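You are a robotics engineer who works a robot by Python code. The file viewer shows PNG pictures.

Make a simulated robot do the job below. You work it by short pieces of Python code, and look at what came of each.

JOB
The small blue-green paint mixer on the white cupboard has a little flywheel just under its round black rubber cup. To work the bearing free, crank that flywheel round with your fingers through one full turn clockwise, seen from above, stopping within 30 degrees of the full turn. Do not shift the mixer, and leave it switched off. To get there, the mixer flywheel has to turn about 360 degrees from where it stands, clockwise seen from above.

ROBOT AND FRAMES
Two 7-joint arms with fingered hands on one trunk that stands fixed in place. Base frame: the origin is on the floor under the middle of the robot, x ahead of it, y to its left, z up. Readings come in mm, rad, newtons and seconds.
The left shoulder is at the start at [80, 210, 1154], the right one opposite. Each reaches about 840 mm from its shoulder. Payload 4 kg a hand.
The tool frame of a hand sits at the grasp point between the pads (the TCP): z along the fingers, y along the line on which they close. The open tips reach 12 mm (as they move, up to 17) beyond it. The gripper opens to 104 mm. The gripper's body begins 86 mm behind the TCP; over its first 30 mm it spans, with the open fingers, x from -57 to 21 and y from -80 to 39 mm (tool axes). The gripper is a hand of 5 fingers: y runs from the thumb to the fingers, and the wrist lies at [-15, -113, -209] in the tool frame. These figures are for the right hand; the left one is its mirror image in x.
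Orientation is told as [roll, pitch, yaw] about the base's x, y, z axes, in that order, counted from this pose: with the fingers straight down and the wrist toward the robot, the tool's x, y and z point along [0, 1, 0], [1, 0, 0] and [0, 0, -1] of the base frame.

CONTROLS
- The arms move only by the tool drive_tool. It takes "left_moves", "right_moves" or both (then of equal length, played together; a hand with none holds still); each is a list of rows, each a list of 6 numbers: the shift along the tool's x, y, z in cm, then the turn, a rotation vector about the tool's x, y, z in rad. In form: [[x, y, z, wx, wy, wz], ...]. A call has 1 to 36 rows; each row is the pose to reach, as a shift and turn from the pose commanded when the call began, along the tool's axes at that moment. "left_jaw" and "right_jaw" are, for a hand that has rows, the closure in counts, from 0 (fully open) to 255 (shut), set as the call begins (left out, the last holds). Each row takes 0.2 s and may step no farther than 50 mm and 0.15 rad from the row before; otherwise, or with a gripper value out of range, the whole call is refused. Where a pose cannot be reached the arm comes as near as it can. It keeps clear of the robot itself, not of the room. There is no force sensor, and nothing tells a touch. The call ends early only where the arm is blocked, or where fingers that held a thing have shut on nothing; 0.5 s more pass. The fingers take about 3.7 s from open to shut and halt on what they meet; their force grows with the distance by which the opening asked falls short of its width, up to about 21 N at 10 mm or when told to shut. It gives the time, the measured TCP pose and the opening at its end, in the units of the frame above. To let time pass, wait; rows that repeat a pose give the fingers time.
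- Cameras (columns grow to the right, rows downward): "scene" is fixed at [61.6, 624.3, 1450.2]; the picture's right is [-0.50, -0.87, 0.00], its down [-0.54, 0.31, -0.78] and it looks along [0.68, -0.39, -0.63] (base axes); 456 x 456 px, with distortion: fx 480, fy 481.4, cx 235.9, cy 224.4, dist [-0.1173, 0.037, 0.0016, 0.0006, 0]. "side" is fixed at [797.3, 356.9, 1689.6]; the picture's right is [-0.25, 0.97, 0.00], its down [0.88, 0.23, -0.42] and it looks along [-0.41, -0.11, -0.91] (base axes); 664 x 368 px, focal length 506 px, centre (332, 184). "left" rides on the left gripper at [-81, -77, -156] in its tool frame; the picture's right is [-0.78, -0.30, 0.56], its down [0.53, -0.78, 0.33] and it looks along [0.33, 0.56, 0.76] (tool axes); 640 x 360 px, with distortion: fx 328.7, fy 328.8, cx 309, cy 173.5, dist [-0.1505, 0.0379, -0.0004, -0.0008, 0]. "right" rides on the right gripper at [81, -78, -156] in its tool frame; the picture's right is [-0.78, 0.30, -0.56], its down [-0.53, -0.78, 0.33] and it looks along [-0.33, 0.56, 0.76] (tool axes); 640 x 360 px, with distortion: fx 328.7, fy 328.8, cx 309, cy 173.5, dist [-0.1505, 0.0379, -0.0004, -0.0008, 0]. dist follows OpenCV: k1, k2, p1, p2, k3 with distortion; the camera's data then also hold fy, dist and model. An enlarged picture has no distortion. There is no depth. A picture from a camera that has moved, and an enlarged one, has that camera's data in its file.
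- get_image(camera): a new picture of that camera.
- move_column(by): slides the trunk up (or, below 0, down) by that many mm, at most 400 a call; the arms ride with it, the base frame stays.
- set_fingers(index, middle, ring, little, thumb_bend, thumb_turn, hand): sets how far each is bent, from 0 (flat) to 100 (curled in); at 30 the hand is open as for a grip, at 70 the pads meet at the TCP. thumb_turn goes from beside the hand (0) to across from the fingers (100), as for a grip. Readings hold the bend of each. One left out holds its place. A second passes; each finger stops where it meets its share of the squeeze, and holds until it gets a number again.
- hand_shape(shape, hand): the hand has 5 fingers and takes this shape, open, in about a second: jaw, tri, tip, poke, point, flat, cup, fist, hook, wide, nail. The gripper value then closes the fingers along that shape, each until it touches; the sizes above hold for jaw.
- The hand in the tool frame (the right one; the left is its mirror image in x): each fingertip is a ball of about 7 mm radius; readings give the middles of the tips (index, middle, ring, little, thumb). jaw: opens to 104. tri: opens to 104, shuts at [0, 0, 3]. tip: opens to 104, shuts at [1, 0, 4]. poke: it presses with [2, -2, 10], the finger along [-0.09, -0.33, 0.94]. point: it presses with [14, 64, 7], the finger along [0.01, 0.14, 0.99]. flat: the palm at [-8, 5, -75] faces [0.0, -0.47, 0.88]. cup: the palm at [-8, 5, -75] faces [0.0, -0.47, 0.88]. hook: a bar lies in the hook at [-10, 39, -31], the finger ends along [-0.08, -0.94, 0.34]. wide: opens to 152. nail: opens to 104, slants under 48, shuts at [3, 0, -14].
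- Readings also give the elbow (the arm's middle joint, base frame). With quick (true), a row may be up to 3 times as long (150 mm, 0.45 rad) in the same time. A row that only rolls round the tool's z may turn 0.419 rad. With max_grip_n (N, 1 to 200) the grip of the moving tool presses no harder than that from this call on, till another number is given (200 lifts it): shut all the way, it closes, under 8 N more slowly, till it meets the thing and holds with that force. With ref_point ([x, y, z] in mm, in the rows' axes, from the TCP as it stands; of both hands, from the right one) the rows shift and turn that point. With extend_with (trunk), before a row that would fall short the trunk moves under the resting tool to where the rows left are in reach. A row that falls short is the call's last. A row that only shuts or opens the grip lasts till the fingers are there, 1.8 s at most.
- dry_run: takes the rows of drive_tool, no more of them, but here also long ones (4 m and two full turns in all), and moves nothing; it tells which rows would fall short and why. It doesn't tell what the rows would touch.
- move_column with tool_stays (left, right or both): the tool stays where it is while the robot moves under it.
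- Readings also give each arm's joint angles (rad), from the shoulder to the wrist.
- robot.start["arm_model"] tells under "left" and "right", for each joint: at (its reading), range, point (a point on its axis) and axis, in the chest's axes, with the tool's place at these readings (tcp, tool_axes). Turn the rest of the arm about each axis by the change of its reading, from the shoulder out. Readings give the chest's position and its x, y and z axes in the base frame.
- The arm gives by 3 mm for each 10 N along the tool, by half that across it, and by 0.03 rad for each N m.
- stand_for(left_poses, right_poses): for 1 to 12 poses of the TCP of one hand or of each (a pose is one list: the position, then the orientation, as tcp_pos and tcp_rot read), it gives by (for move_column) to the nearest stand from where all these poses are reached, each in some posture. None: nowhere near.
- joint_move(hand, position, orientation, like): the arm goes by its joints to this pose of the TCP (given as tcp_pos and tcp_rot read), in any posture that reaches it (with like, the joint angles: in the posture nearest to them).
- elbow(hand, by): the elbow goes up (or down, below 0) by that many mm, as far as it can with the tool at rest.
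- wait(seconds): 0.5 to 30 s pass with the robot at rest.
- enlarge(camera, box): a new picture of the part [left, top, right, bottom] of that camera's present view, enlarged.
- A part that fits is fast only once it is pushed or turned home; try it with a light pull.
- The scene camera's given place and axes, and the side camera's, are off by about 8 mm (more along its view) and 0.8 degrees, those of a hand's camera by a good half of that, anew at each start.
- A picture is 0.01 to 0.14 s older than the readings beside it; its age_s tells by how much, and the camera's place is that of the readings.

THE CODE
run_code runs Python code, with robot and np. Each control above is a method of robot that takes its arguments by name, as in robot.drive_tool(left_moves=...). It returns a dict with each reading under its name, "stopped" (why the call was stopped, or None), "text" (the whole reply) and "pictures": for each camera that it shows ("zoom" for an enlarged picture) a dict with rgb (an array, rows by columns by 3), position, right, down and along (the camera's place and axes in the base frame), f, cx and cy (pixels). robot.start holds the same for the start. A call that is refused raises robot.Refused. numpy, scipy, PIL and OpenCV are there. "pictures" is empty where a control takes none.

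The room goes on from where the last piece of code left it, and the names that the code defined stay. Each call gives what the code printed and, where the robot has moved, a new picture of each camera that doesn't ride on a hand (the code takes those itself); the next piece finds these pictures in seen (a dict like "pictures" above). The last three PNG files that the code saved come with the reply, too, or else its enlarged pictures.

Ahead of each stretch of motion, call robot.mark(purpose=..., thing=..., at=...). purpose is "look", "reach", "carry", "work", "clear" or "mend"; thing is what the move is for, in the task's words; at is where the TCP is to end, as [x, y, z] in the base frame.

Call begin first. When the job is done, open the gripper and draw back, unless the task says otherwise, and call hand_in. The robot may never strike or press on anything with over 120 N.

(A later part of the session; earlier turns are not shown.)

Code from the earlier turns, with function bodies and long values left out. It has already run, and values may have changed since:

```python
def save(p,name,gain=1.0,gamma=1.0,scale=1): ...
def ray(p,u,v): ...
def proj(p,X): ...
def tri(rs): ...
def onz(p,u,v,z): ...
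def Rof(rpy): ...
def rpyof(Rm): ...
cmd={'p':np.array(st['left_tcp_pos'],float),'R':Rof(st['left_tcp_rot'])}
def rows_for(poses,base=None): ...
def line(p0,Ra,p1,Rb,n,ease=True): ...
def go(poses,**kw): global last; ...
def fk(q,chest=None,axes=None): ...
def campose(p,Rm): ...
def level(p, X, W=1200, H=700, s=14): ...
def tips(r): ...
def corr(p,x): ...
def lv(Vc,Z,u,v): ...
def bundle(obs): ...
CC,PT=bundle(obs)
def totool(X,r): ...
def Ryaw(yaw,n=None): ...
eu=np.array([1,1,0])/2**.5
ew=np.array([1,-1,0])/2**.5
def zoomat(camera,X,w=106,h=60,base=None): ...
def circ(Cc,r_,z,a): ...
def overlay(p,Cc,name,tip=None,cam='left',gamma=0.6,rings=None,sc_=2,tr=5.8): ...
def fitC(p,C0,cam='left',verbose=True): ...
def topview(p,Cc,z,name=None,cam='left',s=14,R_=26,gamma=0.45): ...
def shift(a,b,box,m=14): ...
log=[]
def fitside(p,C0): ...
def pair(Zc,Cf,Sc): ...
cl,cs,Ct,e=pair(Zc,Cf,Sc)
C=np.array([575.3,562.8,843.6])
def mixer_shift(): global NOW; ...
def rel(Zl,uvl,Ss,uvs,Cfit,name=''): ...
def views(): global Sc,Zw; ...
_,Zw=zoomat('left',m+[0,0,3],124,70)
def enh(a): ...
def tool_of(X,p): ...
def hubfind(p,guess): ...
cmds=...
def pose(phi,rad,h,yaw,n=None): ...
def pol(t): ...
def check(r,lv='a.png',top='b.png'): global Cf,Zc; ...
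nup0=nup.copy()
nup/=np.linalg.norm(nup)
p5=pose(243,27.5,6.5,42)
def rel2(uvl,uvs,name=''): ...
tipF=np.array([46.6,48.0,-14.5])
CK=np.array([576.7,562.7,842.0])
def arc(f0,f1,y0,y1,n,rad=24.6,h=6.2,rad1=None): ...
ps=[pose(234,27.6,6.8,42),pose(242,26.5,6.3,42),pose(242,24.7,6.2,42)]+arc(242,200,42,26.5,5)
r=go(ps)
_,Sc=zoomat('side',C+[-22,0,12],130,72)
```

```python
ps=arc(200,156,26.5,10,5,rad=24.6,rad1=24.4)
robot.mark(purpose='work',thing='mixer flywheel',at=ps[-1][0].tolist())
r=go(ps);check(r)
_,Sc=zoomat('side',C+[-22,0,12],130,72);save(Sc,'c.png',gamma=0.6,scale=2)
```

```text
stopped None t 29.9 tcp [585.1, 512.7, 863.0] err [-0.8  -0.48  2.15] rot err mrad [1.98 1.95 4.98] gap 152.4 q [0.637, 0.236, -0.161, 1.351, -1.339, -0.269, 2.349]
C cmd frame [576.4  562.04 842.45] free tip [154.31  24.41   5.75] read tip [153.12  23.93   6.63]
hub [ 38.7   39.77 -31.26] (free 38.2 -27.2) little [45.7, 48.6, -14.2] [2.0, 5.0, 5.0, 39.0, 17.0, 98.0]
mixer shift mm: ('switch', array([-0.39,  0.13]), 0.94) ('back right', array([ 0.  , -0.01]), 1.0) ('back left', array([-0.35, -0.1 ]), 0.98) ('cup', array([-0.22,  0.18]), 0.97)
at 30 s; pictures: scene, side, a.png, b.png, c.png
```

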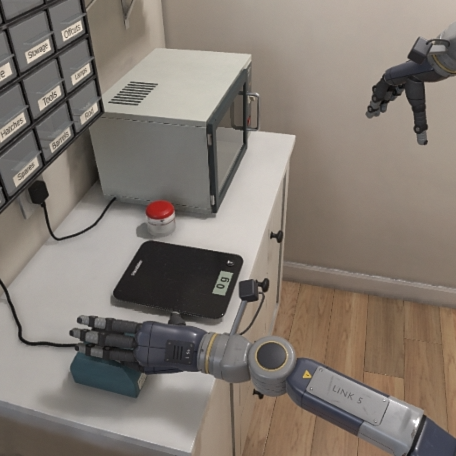

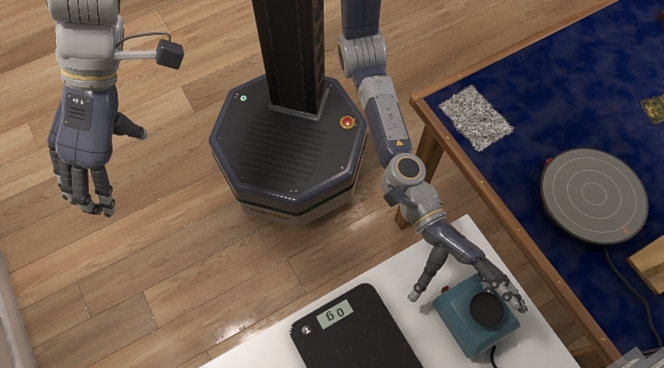

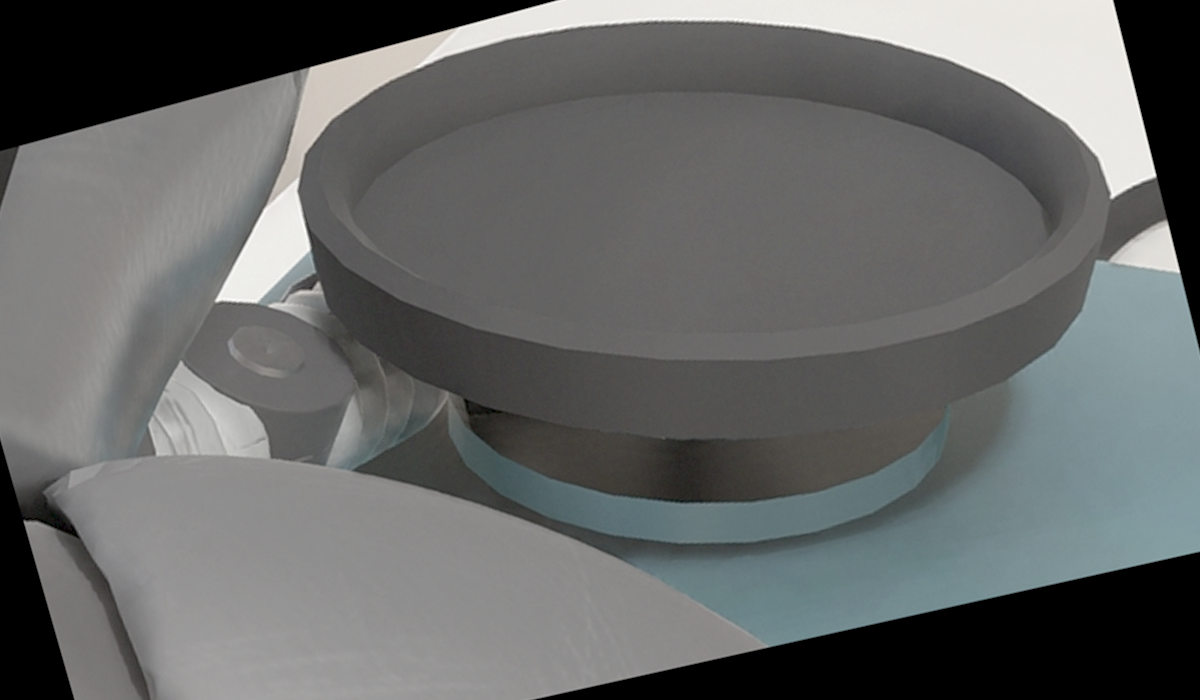

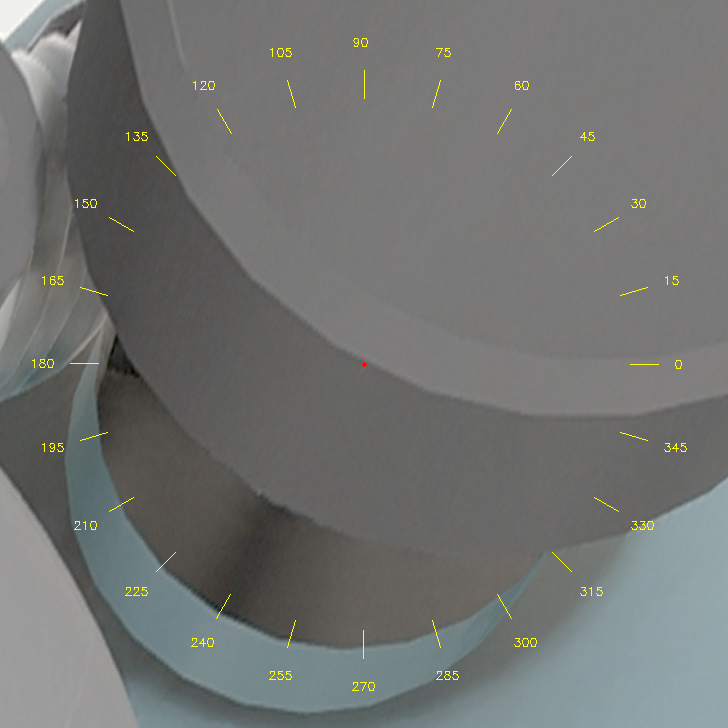

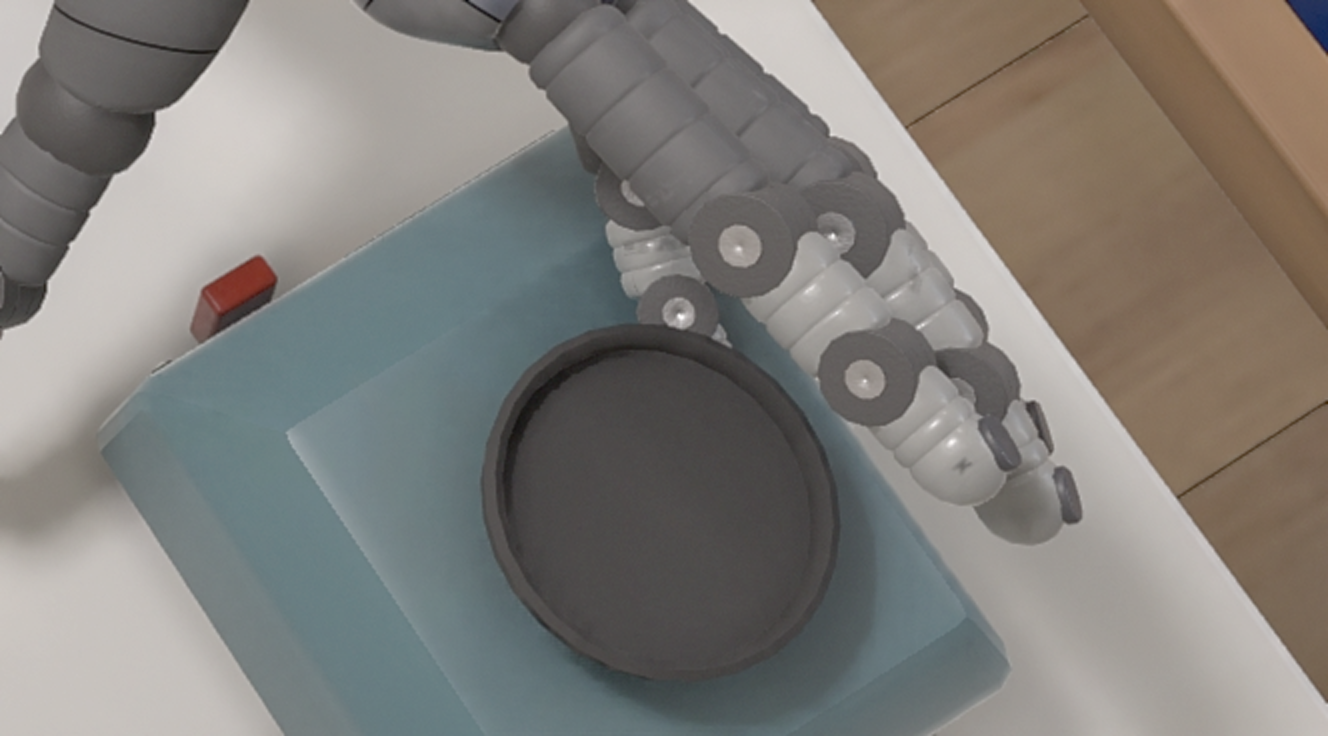

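```python
def back(f0,y0,f1,y1):
    out=[]
    for k,rad,h in [(0.0,27.5,6.6),(.12,30,7),(.33,30.5,7),(.56,30.5,7),(.78,30,7),(.94,28.5,6.7),(1,26.5,6.3),(1,24.7,6.2)]:
        out.append(pose(f0+(f1-f0)*k,rad,h,y0+(y1-y0)*k))
    return out
ps=back(156,10,250,50)+arc(250,153,50,9,11,rad=24.6,rad1=24.4)
print(robot.dry_run(left_moves=rows_for(ps))['text'].split('\n')[0])
th=np.array([p+Rm@np.array(r['left_fingertips'][4]) for p,Rm in ps]);print(th.min(0),th.max(0))
robot.mark(purpose='work',thing='mixer flywheel',at=ps[-1][0].tolist())
r=go(ps);check(r)
_,Sc=zoomat('side',C+[-22,0,12],130,72);save(Sc,'c.png',gamma=0.6,scale=2)
```

```text
every row is in reach
[578.08 441.79 830.28] [669.47 460.09 831.08]
Traceback (most recent call last):
  File "code39", line 11, in <module>
    r=go(ps);check(r)
  File "code5", line 17, in go
    r=robot.drive_tool(left_moves=rows_for(poses),**kw); last=r
Refused: row 4 steps farther than a row can; nothing moved
at 30 s; pictures: scene, side
```

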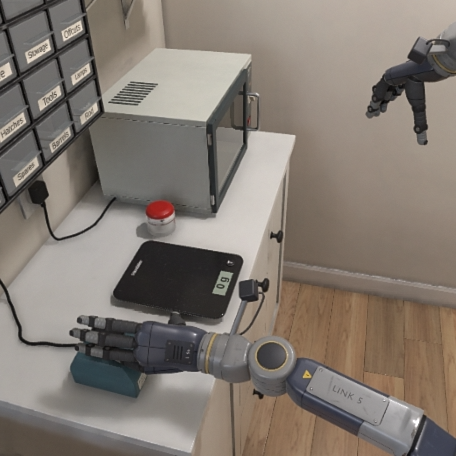

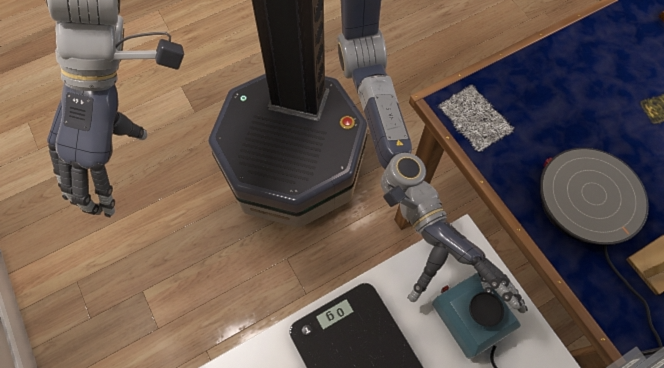

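```python
def back(f0,y0,f1,y1):
    return [pose(f0+(f1-f0)*k,rad,h,y0+(y1-y0)*k) for k,rad,h in [(0.0,27.5,6.6),(.08,30,7),(.23,30.5,7),(.40,30.5,7),(.57,30.5,7),(.73,30.5,7),(.87,30,7),(.96,28.5,6.7),(1,26.5,6.3),(1,24.7,6.2)]]
ps=back(156,10,250,50)+arc(250,153,50,9,11,rad=24.6,rad1=24.4)
robot.mark(purpose='work',thing='mixer flywheel',at=ps[-1][0].tolist())
r=go(ps);check(r)
_,Sc=zoomat('side',C+[-22,0,12],130,72);save(Sc,'c.png',gamma=0.6,scale=2)
```

```text
stopped None t 34.5 tcp [583.5, 514.3, 863.4] err [-1.91  0.51  2.55] rot err mrad [2.16 6.44 2.56] gap 152.4 q [0.661, 0.232, -0.168, 1.361, -1.271, -0.236, 2.279]
C cmd frame [577.26 562.73 841.3 ] free tip [153.64  24.89   6.9 ] read tip [152.18  24.55   7.18]
hub [ 38.7   39.65 -32.89] (free 38.2 -27.2) little [46.3, 48.5, -14.0] [2.0, 5.0, 5.0, 38.0, 17.0, 98.0]
mixer shift mm: ('switch', array([-0.35,  0.16]), 0.94) ('back right', array([ 0.01, -0.01]), 1.0) ('back left', array([-0.33, -0.09]), 0.98) ('cup', array([-0.22,  0.18]), 0.97)
at 35 s; pictures: scene, side, a.png, b.png, c.png
```

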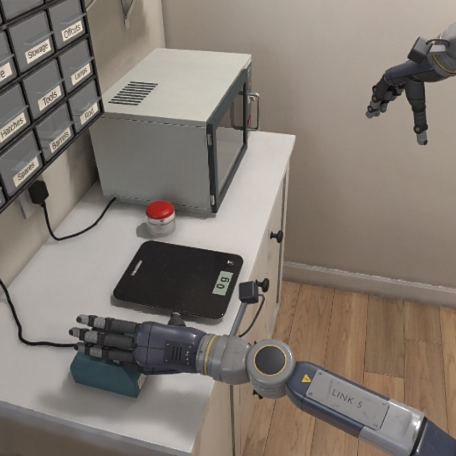

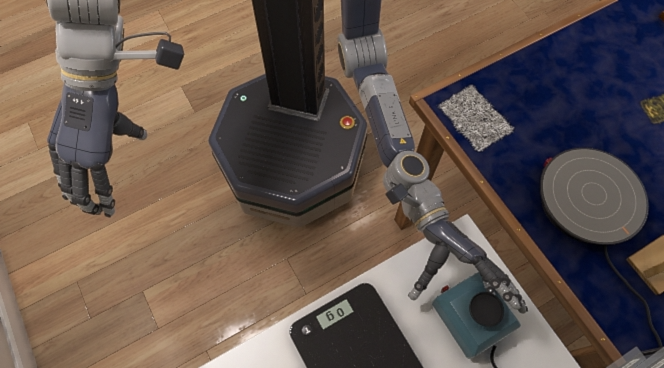

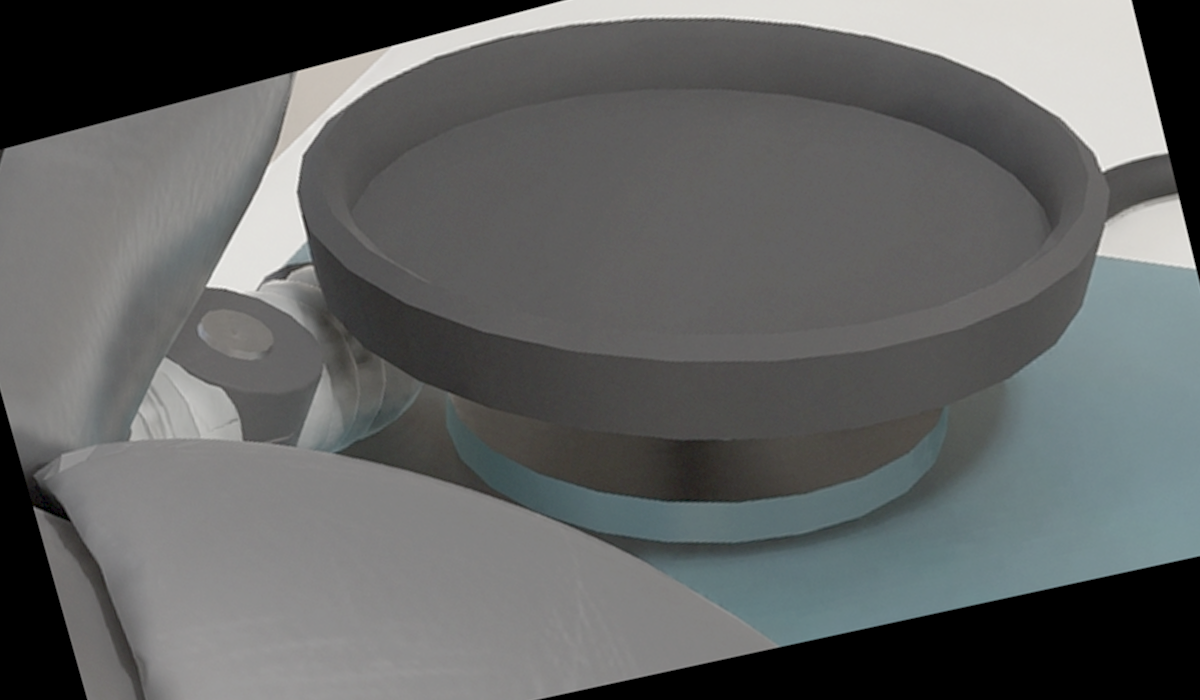

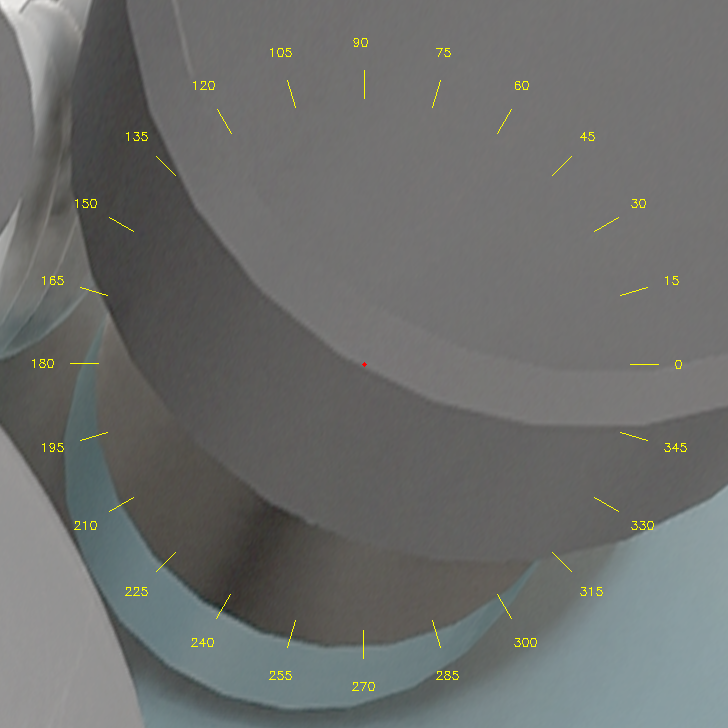

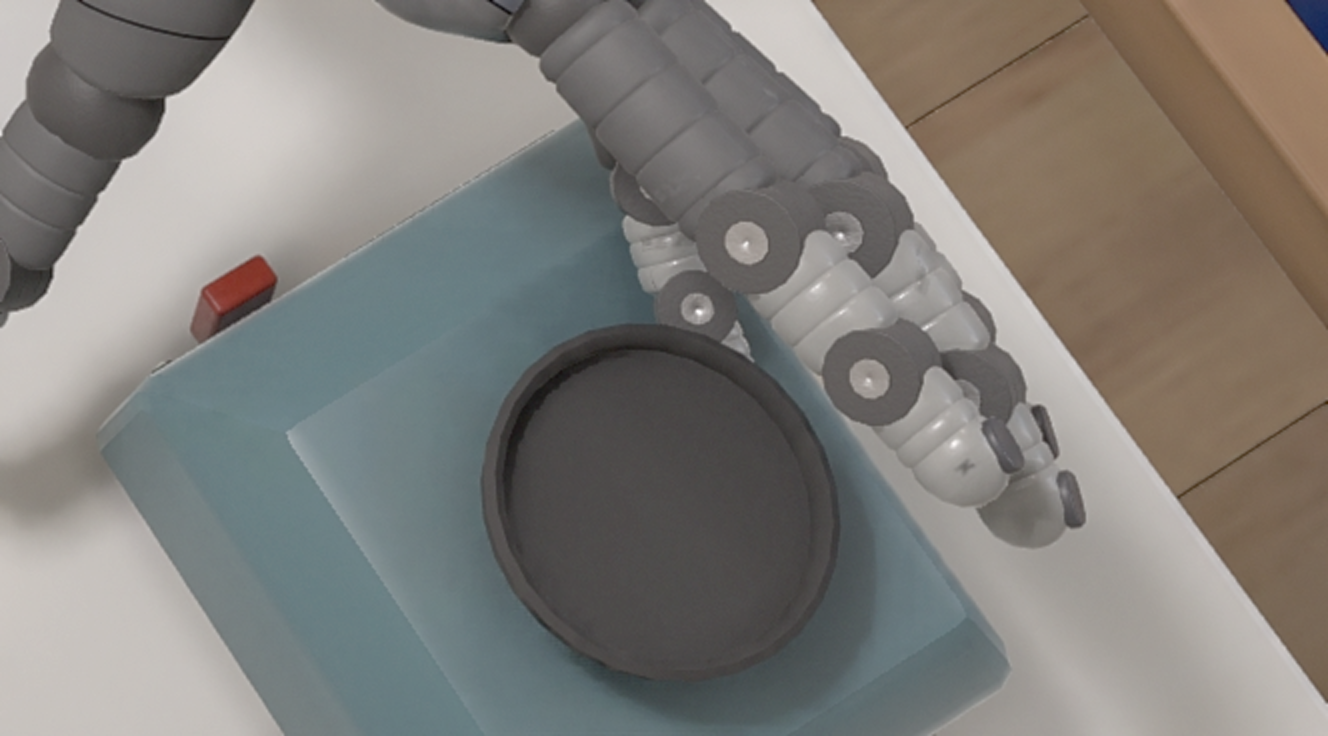

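```python
ps=back(153,9,250,50)[:-1]
robot.mark(purpose='reach',thing='mixer flywheel',at=ps[-1][0].tolist())
r=go(ps);check(r,lv='c.png',top=None);views()
```

```text
stopped None t 36.7 tcp [629.4, 512.2, 864.6] err [-0.57 -0.3   3.65] rot err mrad [-1.25  6.2   4.55] gap 152.4 q [0.227, 0.738, -0.208, 0.658, -1.429, -1.339, 2.719]
C cmd frame [575.45 563.57 841.12] free tip [253.14  26.93   7.18] read tip [250.9   26.64   6.61]
hub [ 38.7   39.27 -33.26] (free 38.2 -27.2) little [47.6, 48.7, -14.4] [2.0, 5.0, 5.0, 38.0, 17.0, 98.0]
mixer shift mm: ('switch', array([-0.39, -7.24]), 0.55) ('back right', array([ 0.  , -0.02]), 1.0) ('back left', array([-0.37, -0.37]), 0.98) ('cup', array([-0.13,  0.1 ]), 0.97)
at 37 s; pictures: scene, side, c.png, a.png, b.png
```

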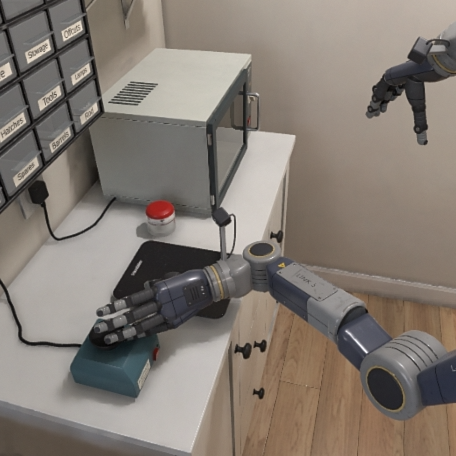

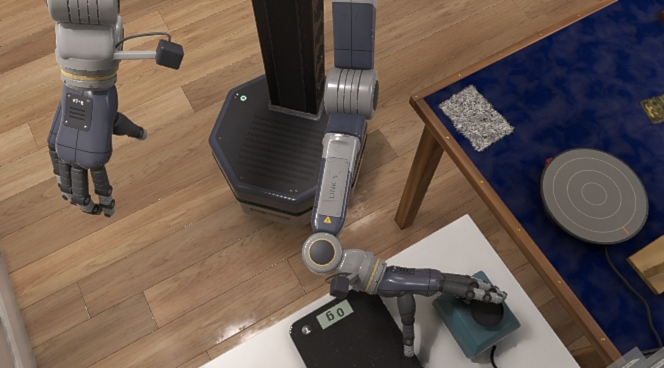

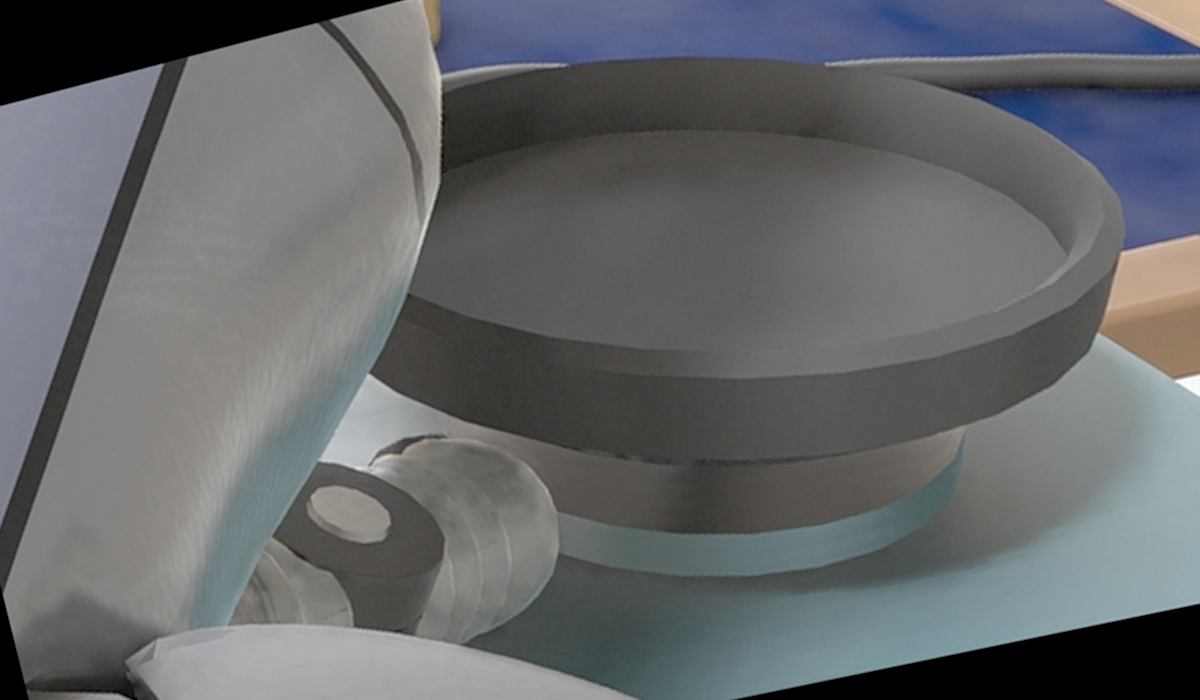

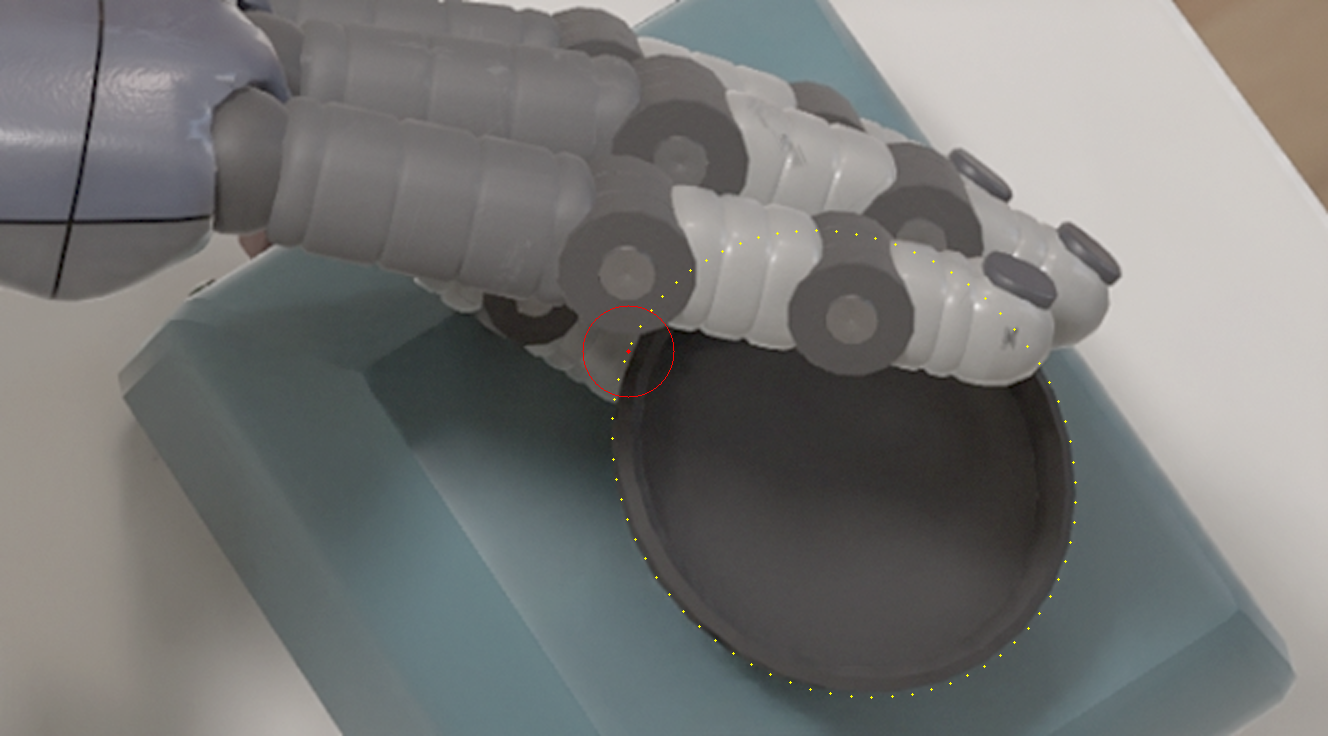

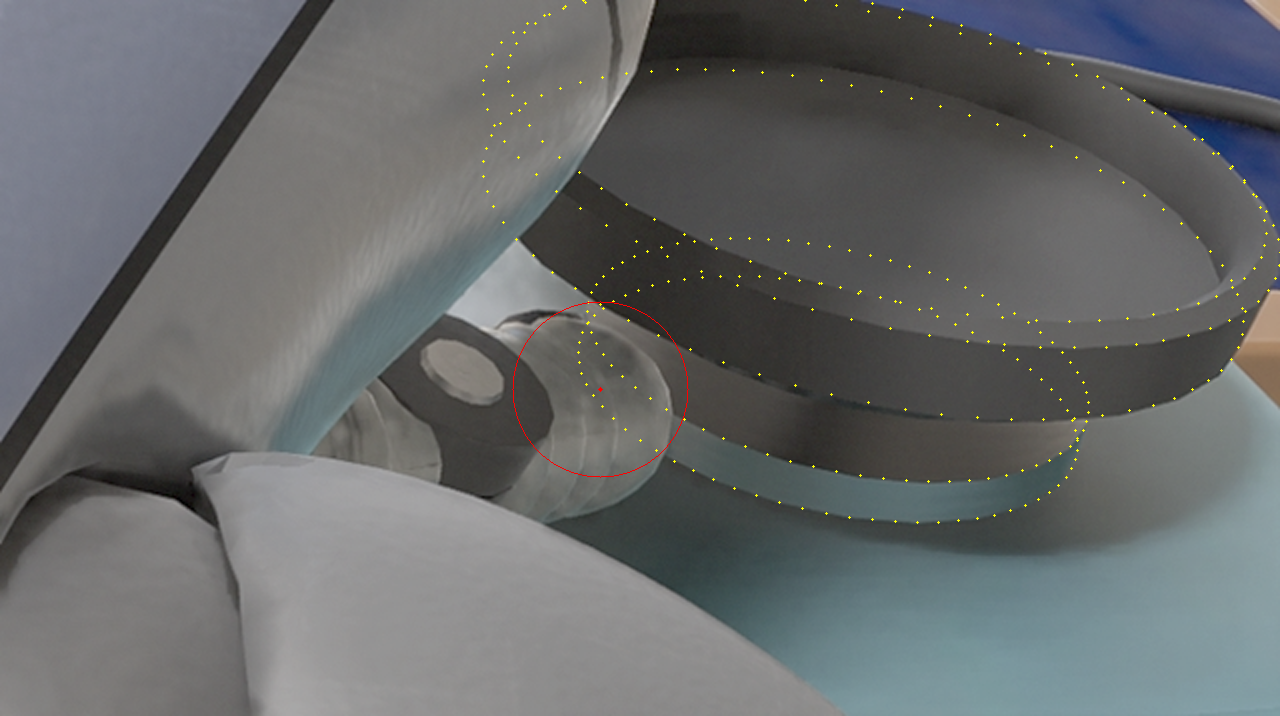

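```python
tipF=np.array([47.8,48.1,-14.5]);CK=np.array([576.7,562.7,841.8])
print(pol(cmd['p']+cmd['R']@tipF-CK))
ps=[pose(249,24.6,6.0,50)]+arc(249,153,50,9,11,rad=24.5,rad1=24.1,h=6.0)
robot.mark(purpose='work',thing='mixer flywheel',at=ps[-1][0].tolist())
r=go(ps);check(r)
_,Sc=zoomat('side',C+[-22,0,12],130,72);save(Sc,'c.png',gamma=0.6,scale=2)
```

```text
[248.43  26.65   5.55]
stopped None t 39.4 tcp [584.8, 511.8, 864.6] err [-1.35 -1.28  3.2 ] rot err mrad [-3.04  0.27 -0.42] gap 152.4 q [0.693, 0.236, -0.213, 1.358, -1.278, -0.244, 2.304]
C cmd frame [576.82 563.09 841.68] free tip [153.96  24.04   6.12] read tip [150.61  26.34   5.87]
hub [ 38.7   39.86 -34.41] (free 38.2 -27.2) little [49.5, 50.1, -15.3] [2.0, 5.0, 5.0, 36.0, 18.0, 98.0]
mixer shift mm: ('switch', array([-0.37,  0.14]), 0.94) ('back right', array([ 0.01, -0.01]), 1.0) ('back left', array([-0.34, -0.12]), 0.98) ('cup', array([-0.22,  0.18]), 0.97)
at 39 s; pictures: scene, side, a.png, b.png, c.png
```

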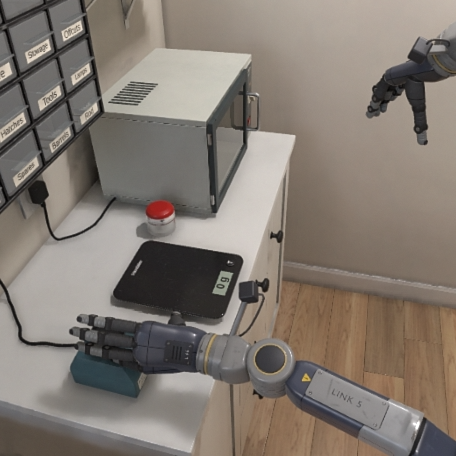

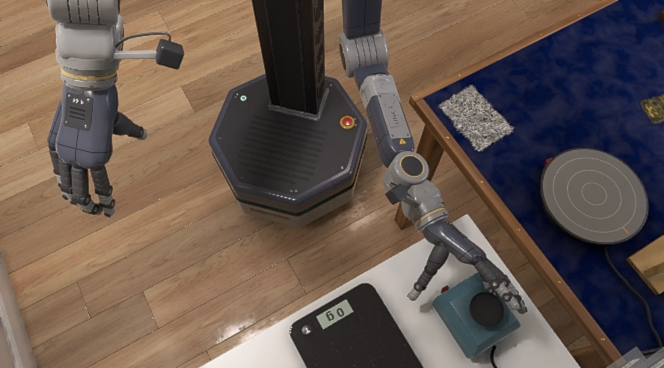

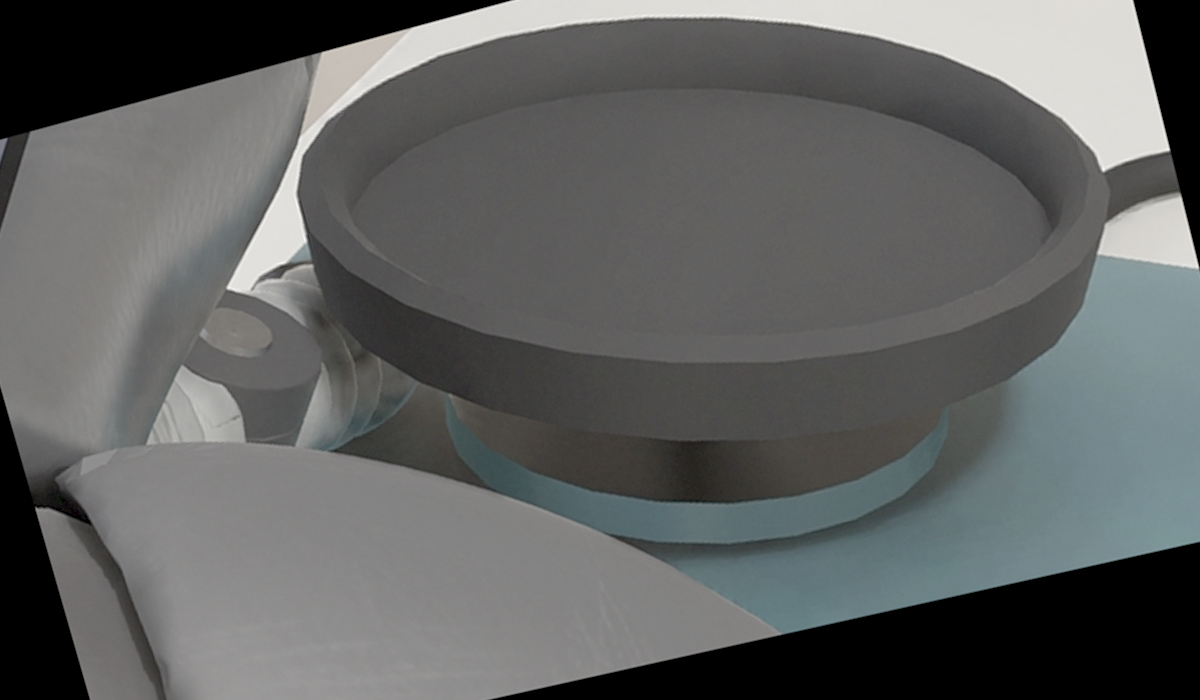

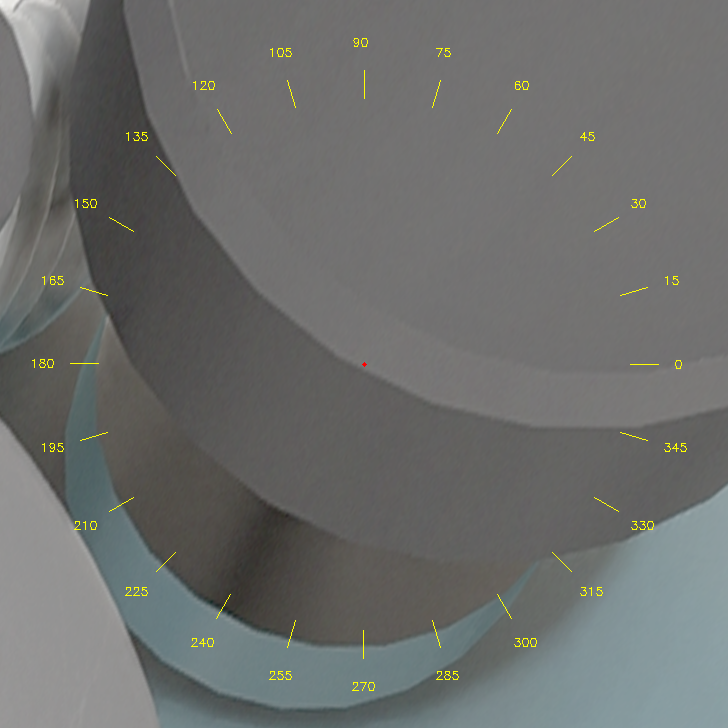

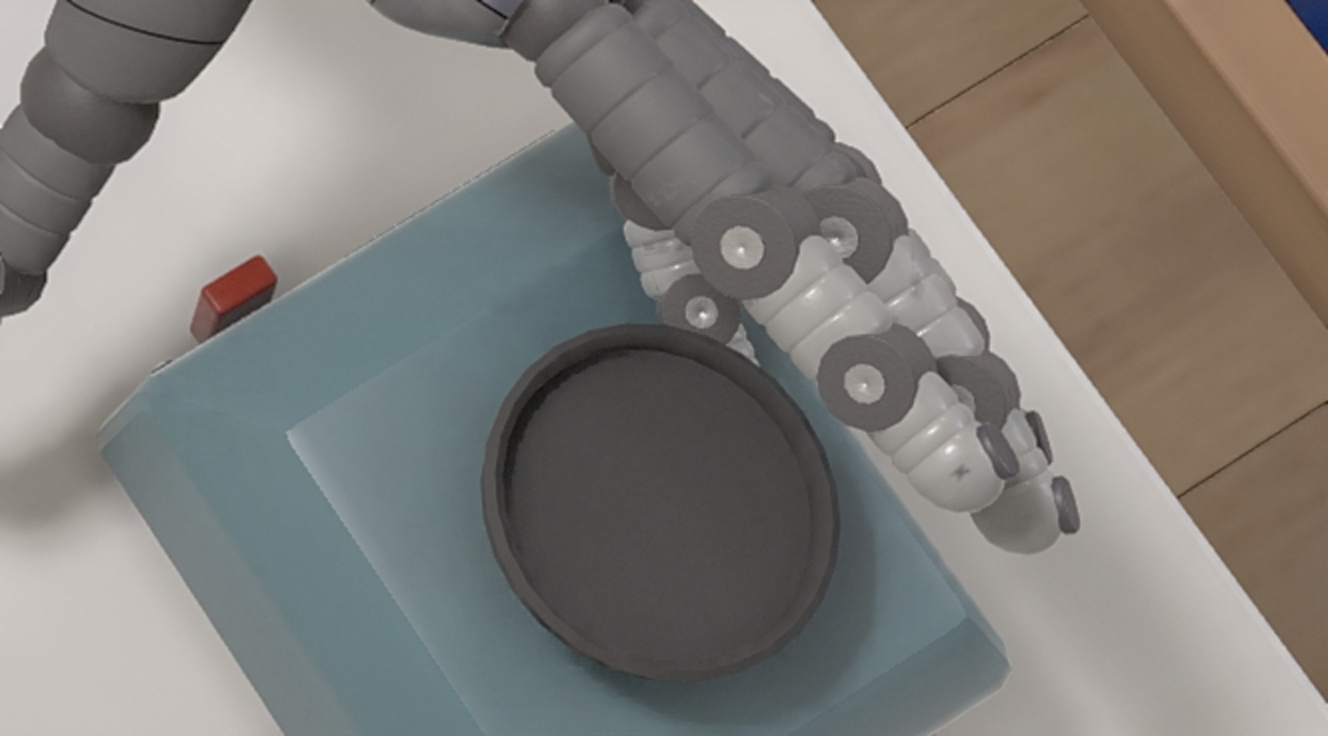

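```python
tipF=np.array([49.3,50.2,-15.3])
s0=pol(cmd['p']+cmd['R']@tipF-CK);print(s0)
ps=back(s0[0],9,250,50)[:-1]
robot.mark(purpose='reach',thing='mixer flywheel',at=ps[-1][0].tolist())
r=go(ps);check(r,lv='c.png',top=None);views()
```

```text
[149.63  26.36   5.95]
stopped None t 41.6 tcp [632.2, 510.1, 865.1] err [-1.03 -1.32  3.35] rot err mrad [1.61 2.7  0.42] gap 152.4 q [0.223, 0.75, -0.211, 0.639, -1.431, -1.339, 2.73]
C cmd frame [575.57 563.76 840.96] free tip [253.    27.14   7.14] read tip [256.78  27.4    6.56]
hub [ 38.7   38.41 -33.76] (free 38.2 -27.2) little [48.8, 48.5, -14.6] [2.0, 5.0, 5.0, 37.0, 18.0, 98.0]
mixer shift mm: ('switch', array([5.53, 6.96]), 0.49) ('back right', array([ 0.01, -0.02]), 1.0) ('back left', array([-0.34, -0.36]), 0.99) ('cup', array([ 0.04, -0.01]), 0.94)
at 42 s; pictures: scene, side, c.png, a.png, b.png
```

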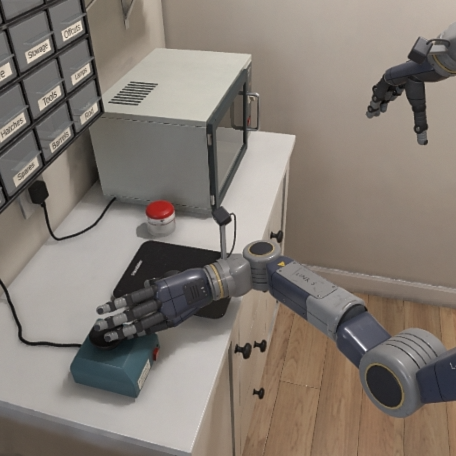

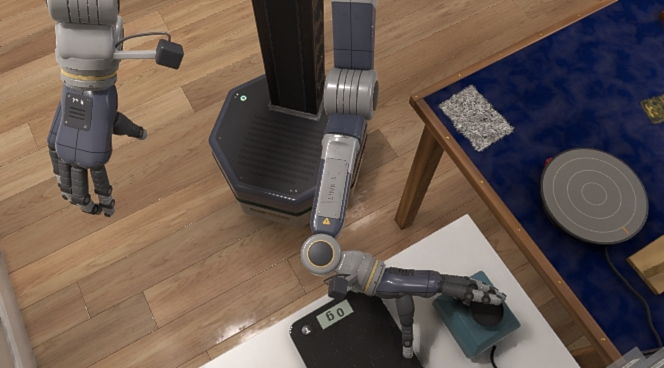

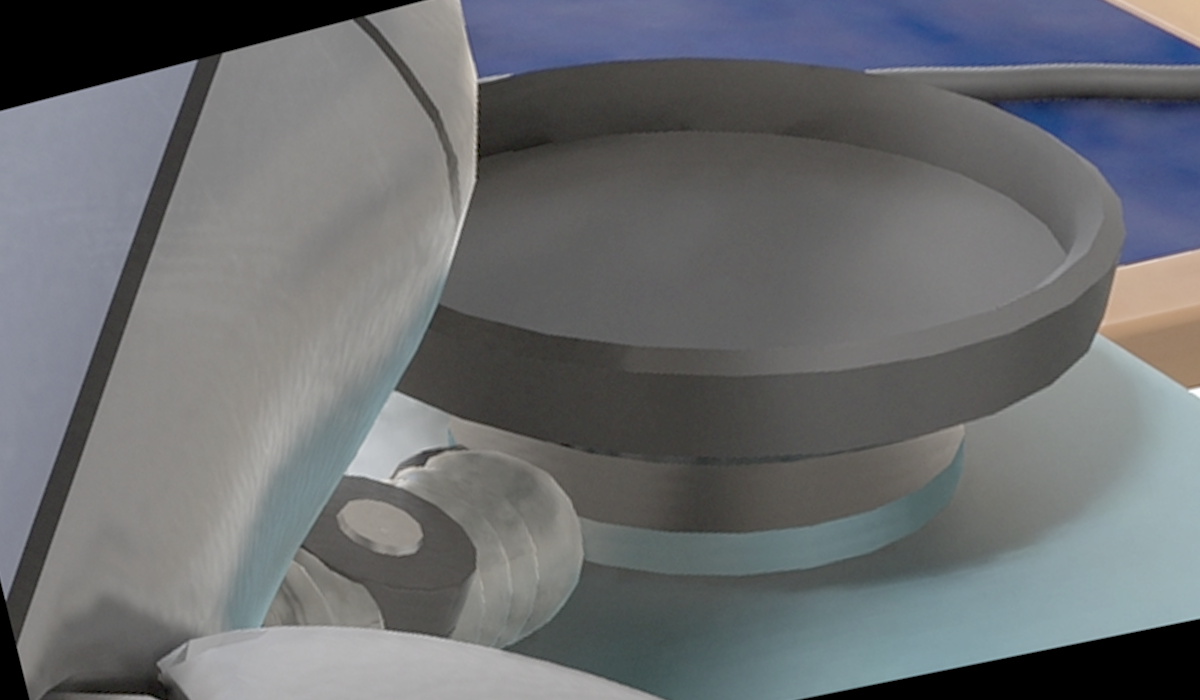

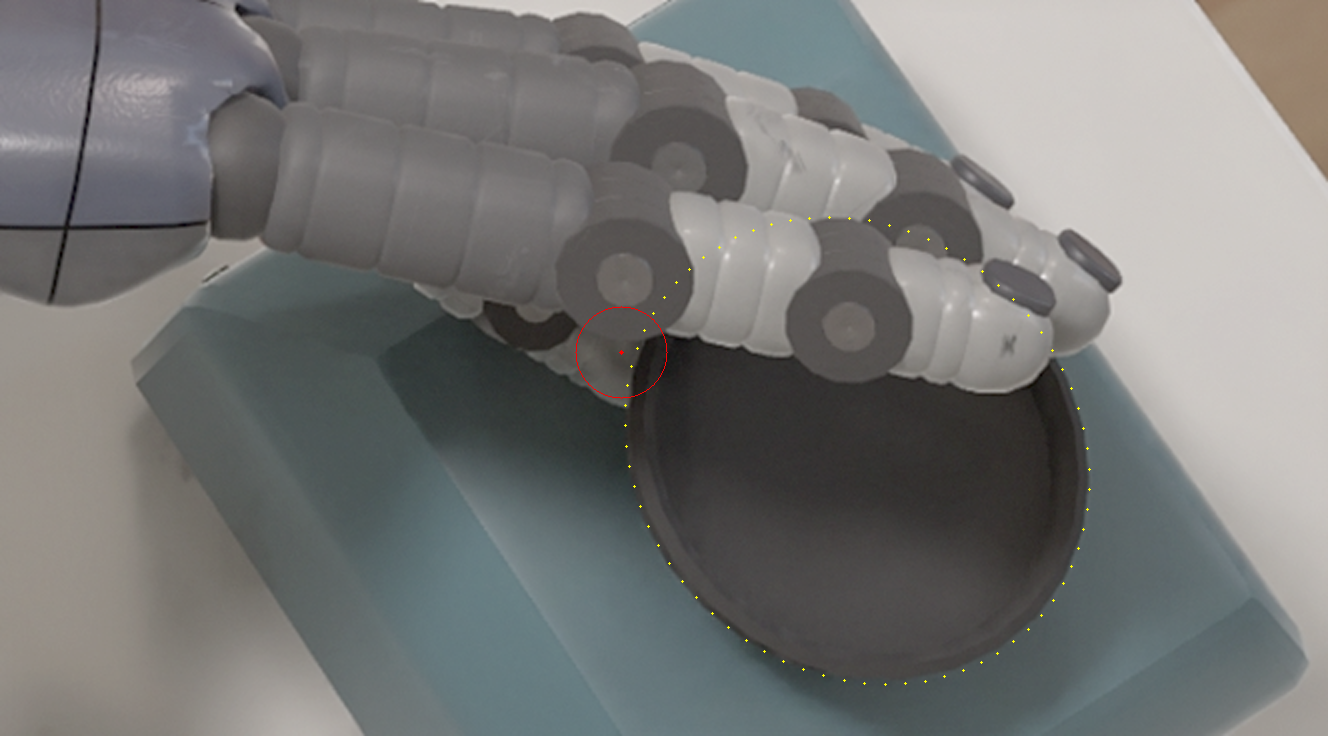

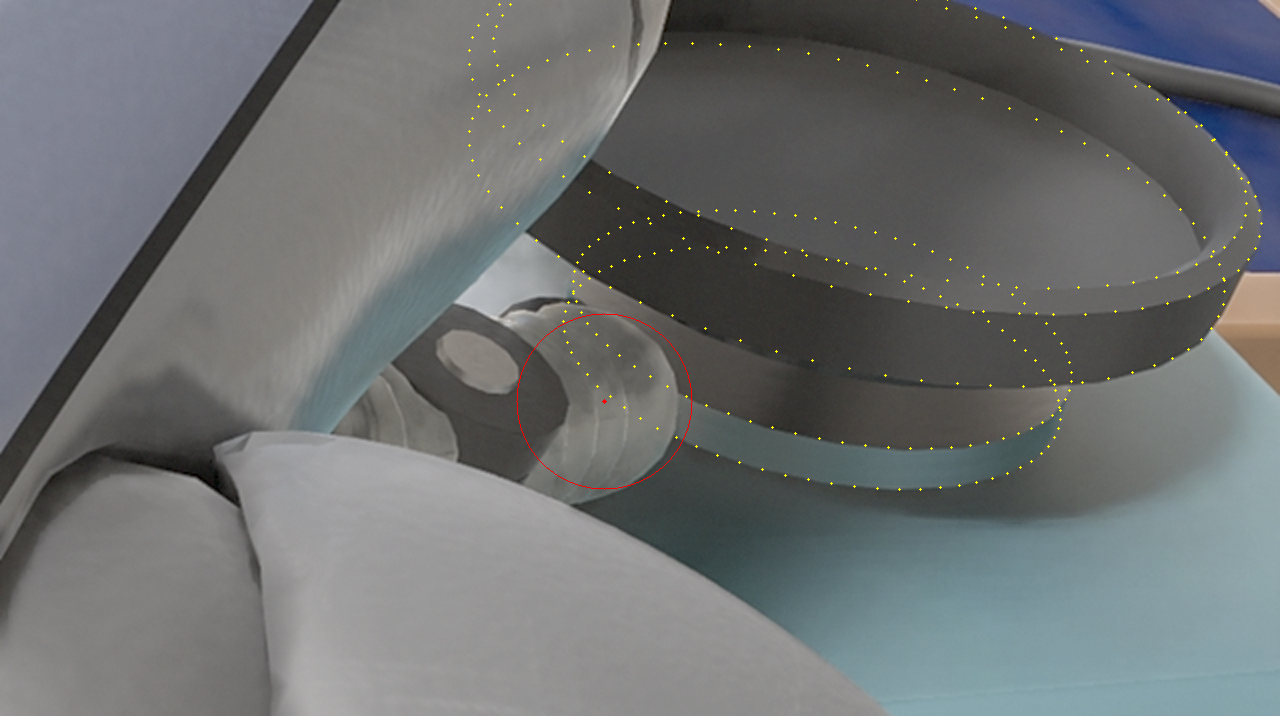

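```python
tipF=np.array([48.9,47.8,-14.4])
CKs=np.array([[576.8,562.6,841.8],[577.1,562.8,841.7],[576.3,563.0,841.7],[575.8,563.4,841.2]]);CKy=[10,26,42,50]
def ck(yaw): return np.array([np.interp(yaw,CKy,CKs[:,i]) for i in range(3)])
def pose(phi,rad,h,yaw,n=None):
    Rm=Ryaw(yaw,n);a=np.radians(phi)
    return ck(yaw)+[rad*np.cos(a),rad*np.sin(a),h]-Rm@tipF,Rm
s0=pol(cmd['p']+cmd['R']@tipF-ck(50));print(s0)
ps=[pose(254,24.6,6.1,50)]+arc(254,207,50,31,6,rad=24.5,h=6.1)
robot.mark(purpose='work',thing='mixer flywheel',at=ps[-1][0].tolist())
r=go(ps);check(r)
_,Sc=zoomat('side',C+[-22,0,12],130,72);save(Sc,'c.png',gamma=0.6,scale=2)
```

```text
[257.26  27.34   5.88]
stopped None t 43.5 tcp [605.8, 506.1, 865.3] err [-0.98 -1.04  2.83] rot err mrad [3.96 0.68 3.18] gap 152.4 q [0.428, 0.407, -0.258, 1.154, -1.44, -0.918, 2.541]
C cmd frame [576.66 563.72 841.24] free tip [208.96  24.74   6.56] read tip [207.63  24.8    7.01]
hub [ 38.7   38.28 -34.03] (free 38.2 -27.2) little [48.8, 48.5, -14.6] [2.0, 5.0, 5.0, 37.0, 18.0, 98.0]
mixer shift mm: ('switch', array([-0.41,  0.06]), 0.95) ('back right', array([ 0.01, -0.01]), 1.0) ('back left', array([-0.46, -0.33]), 0.96) ('cup', array([-0.14,  0.12]), 0.98)
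at 43 s; pictures: scene, side, a.png, b.png, c.png
```

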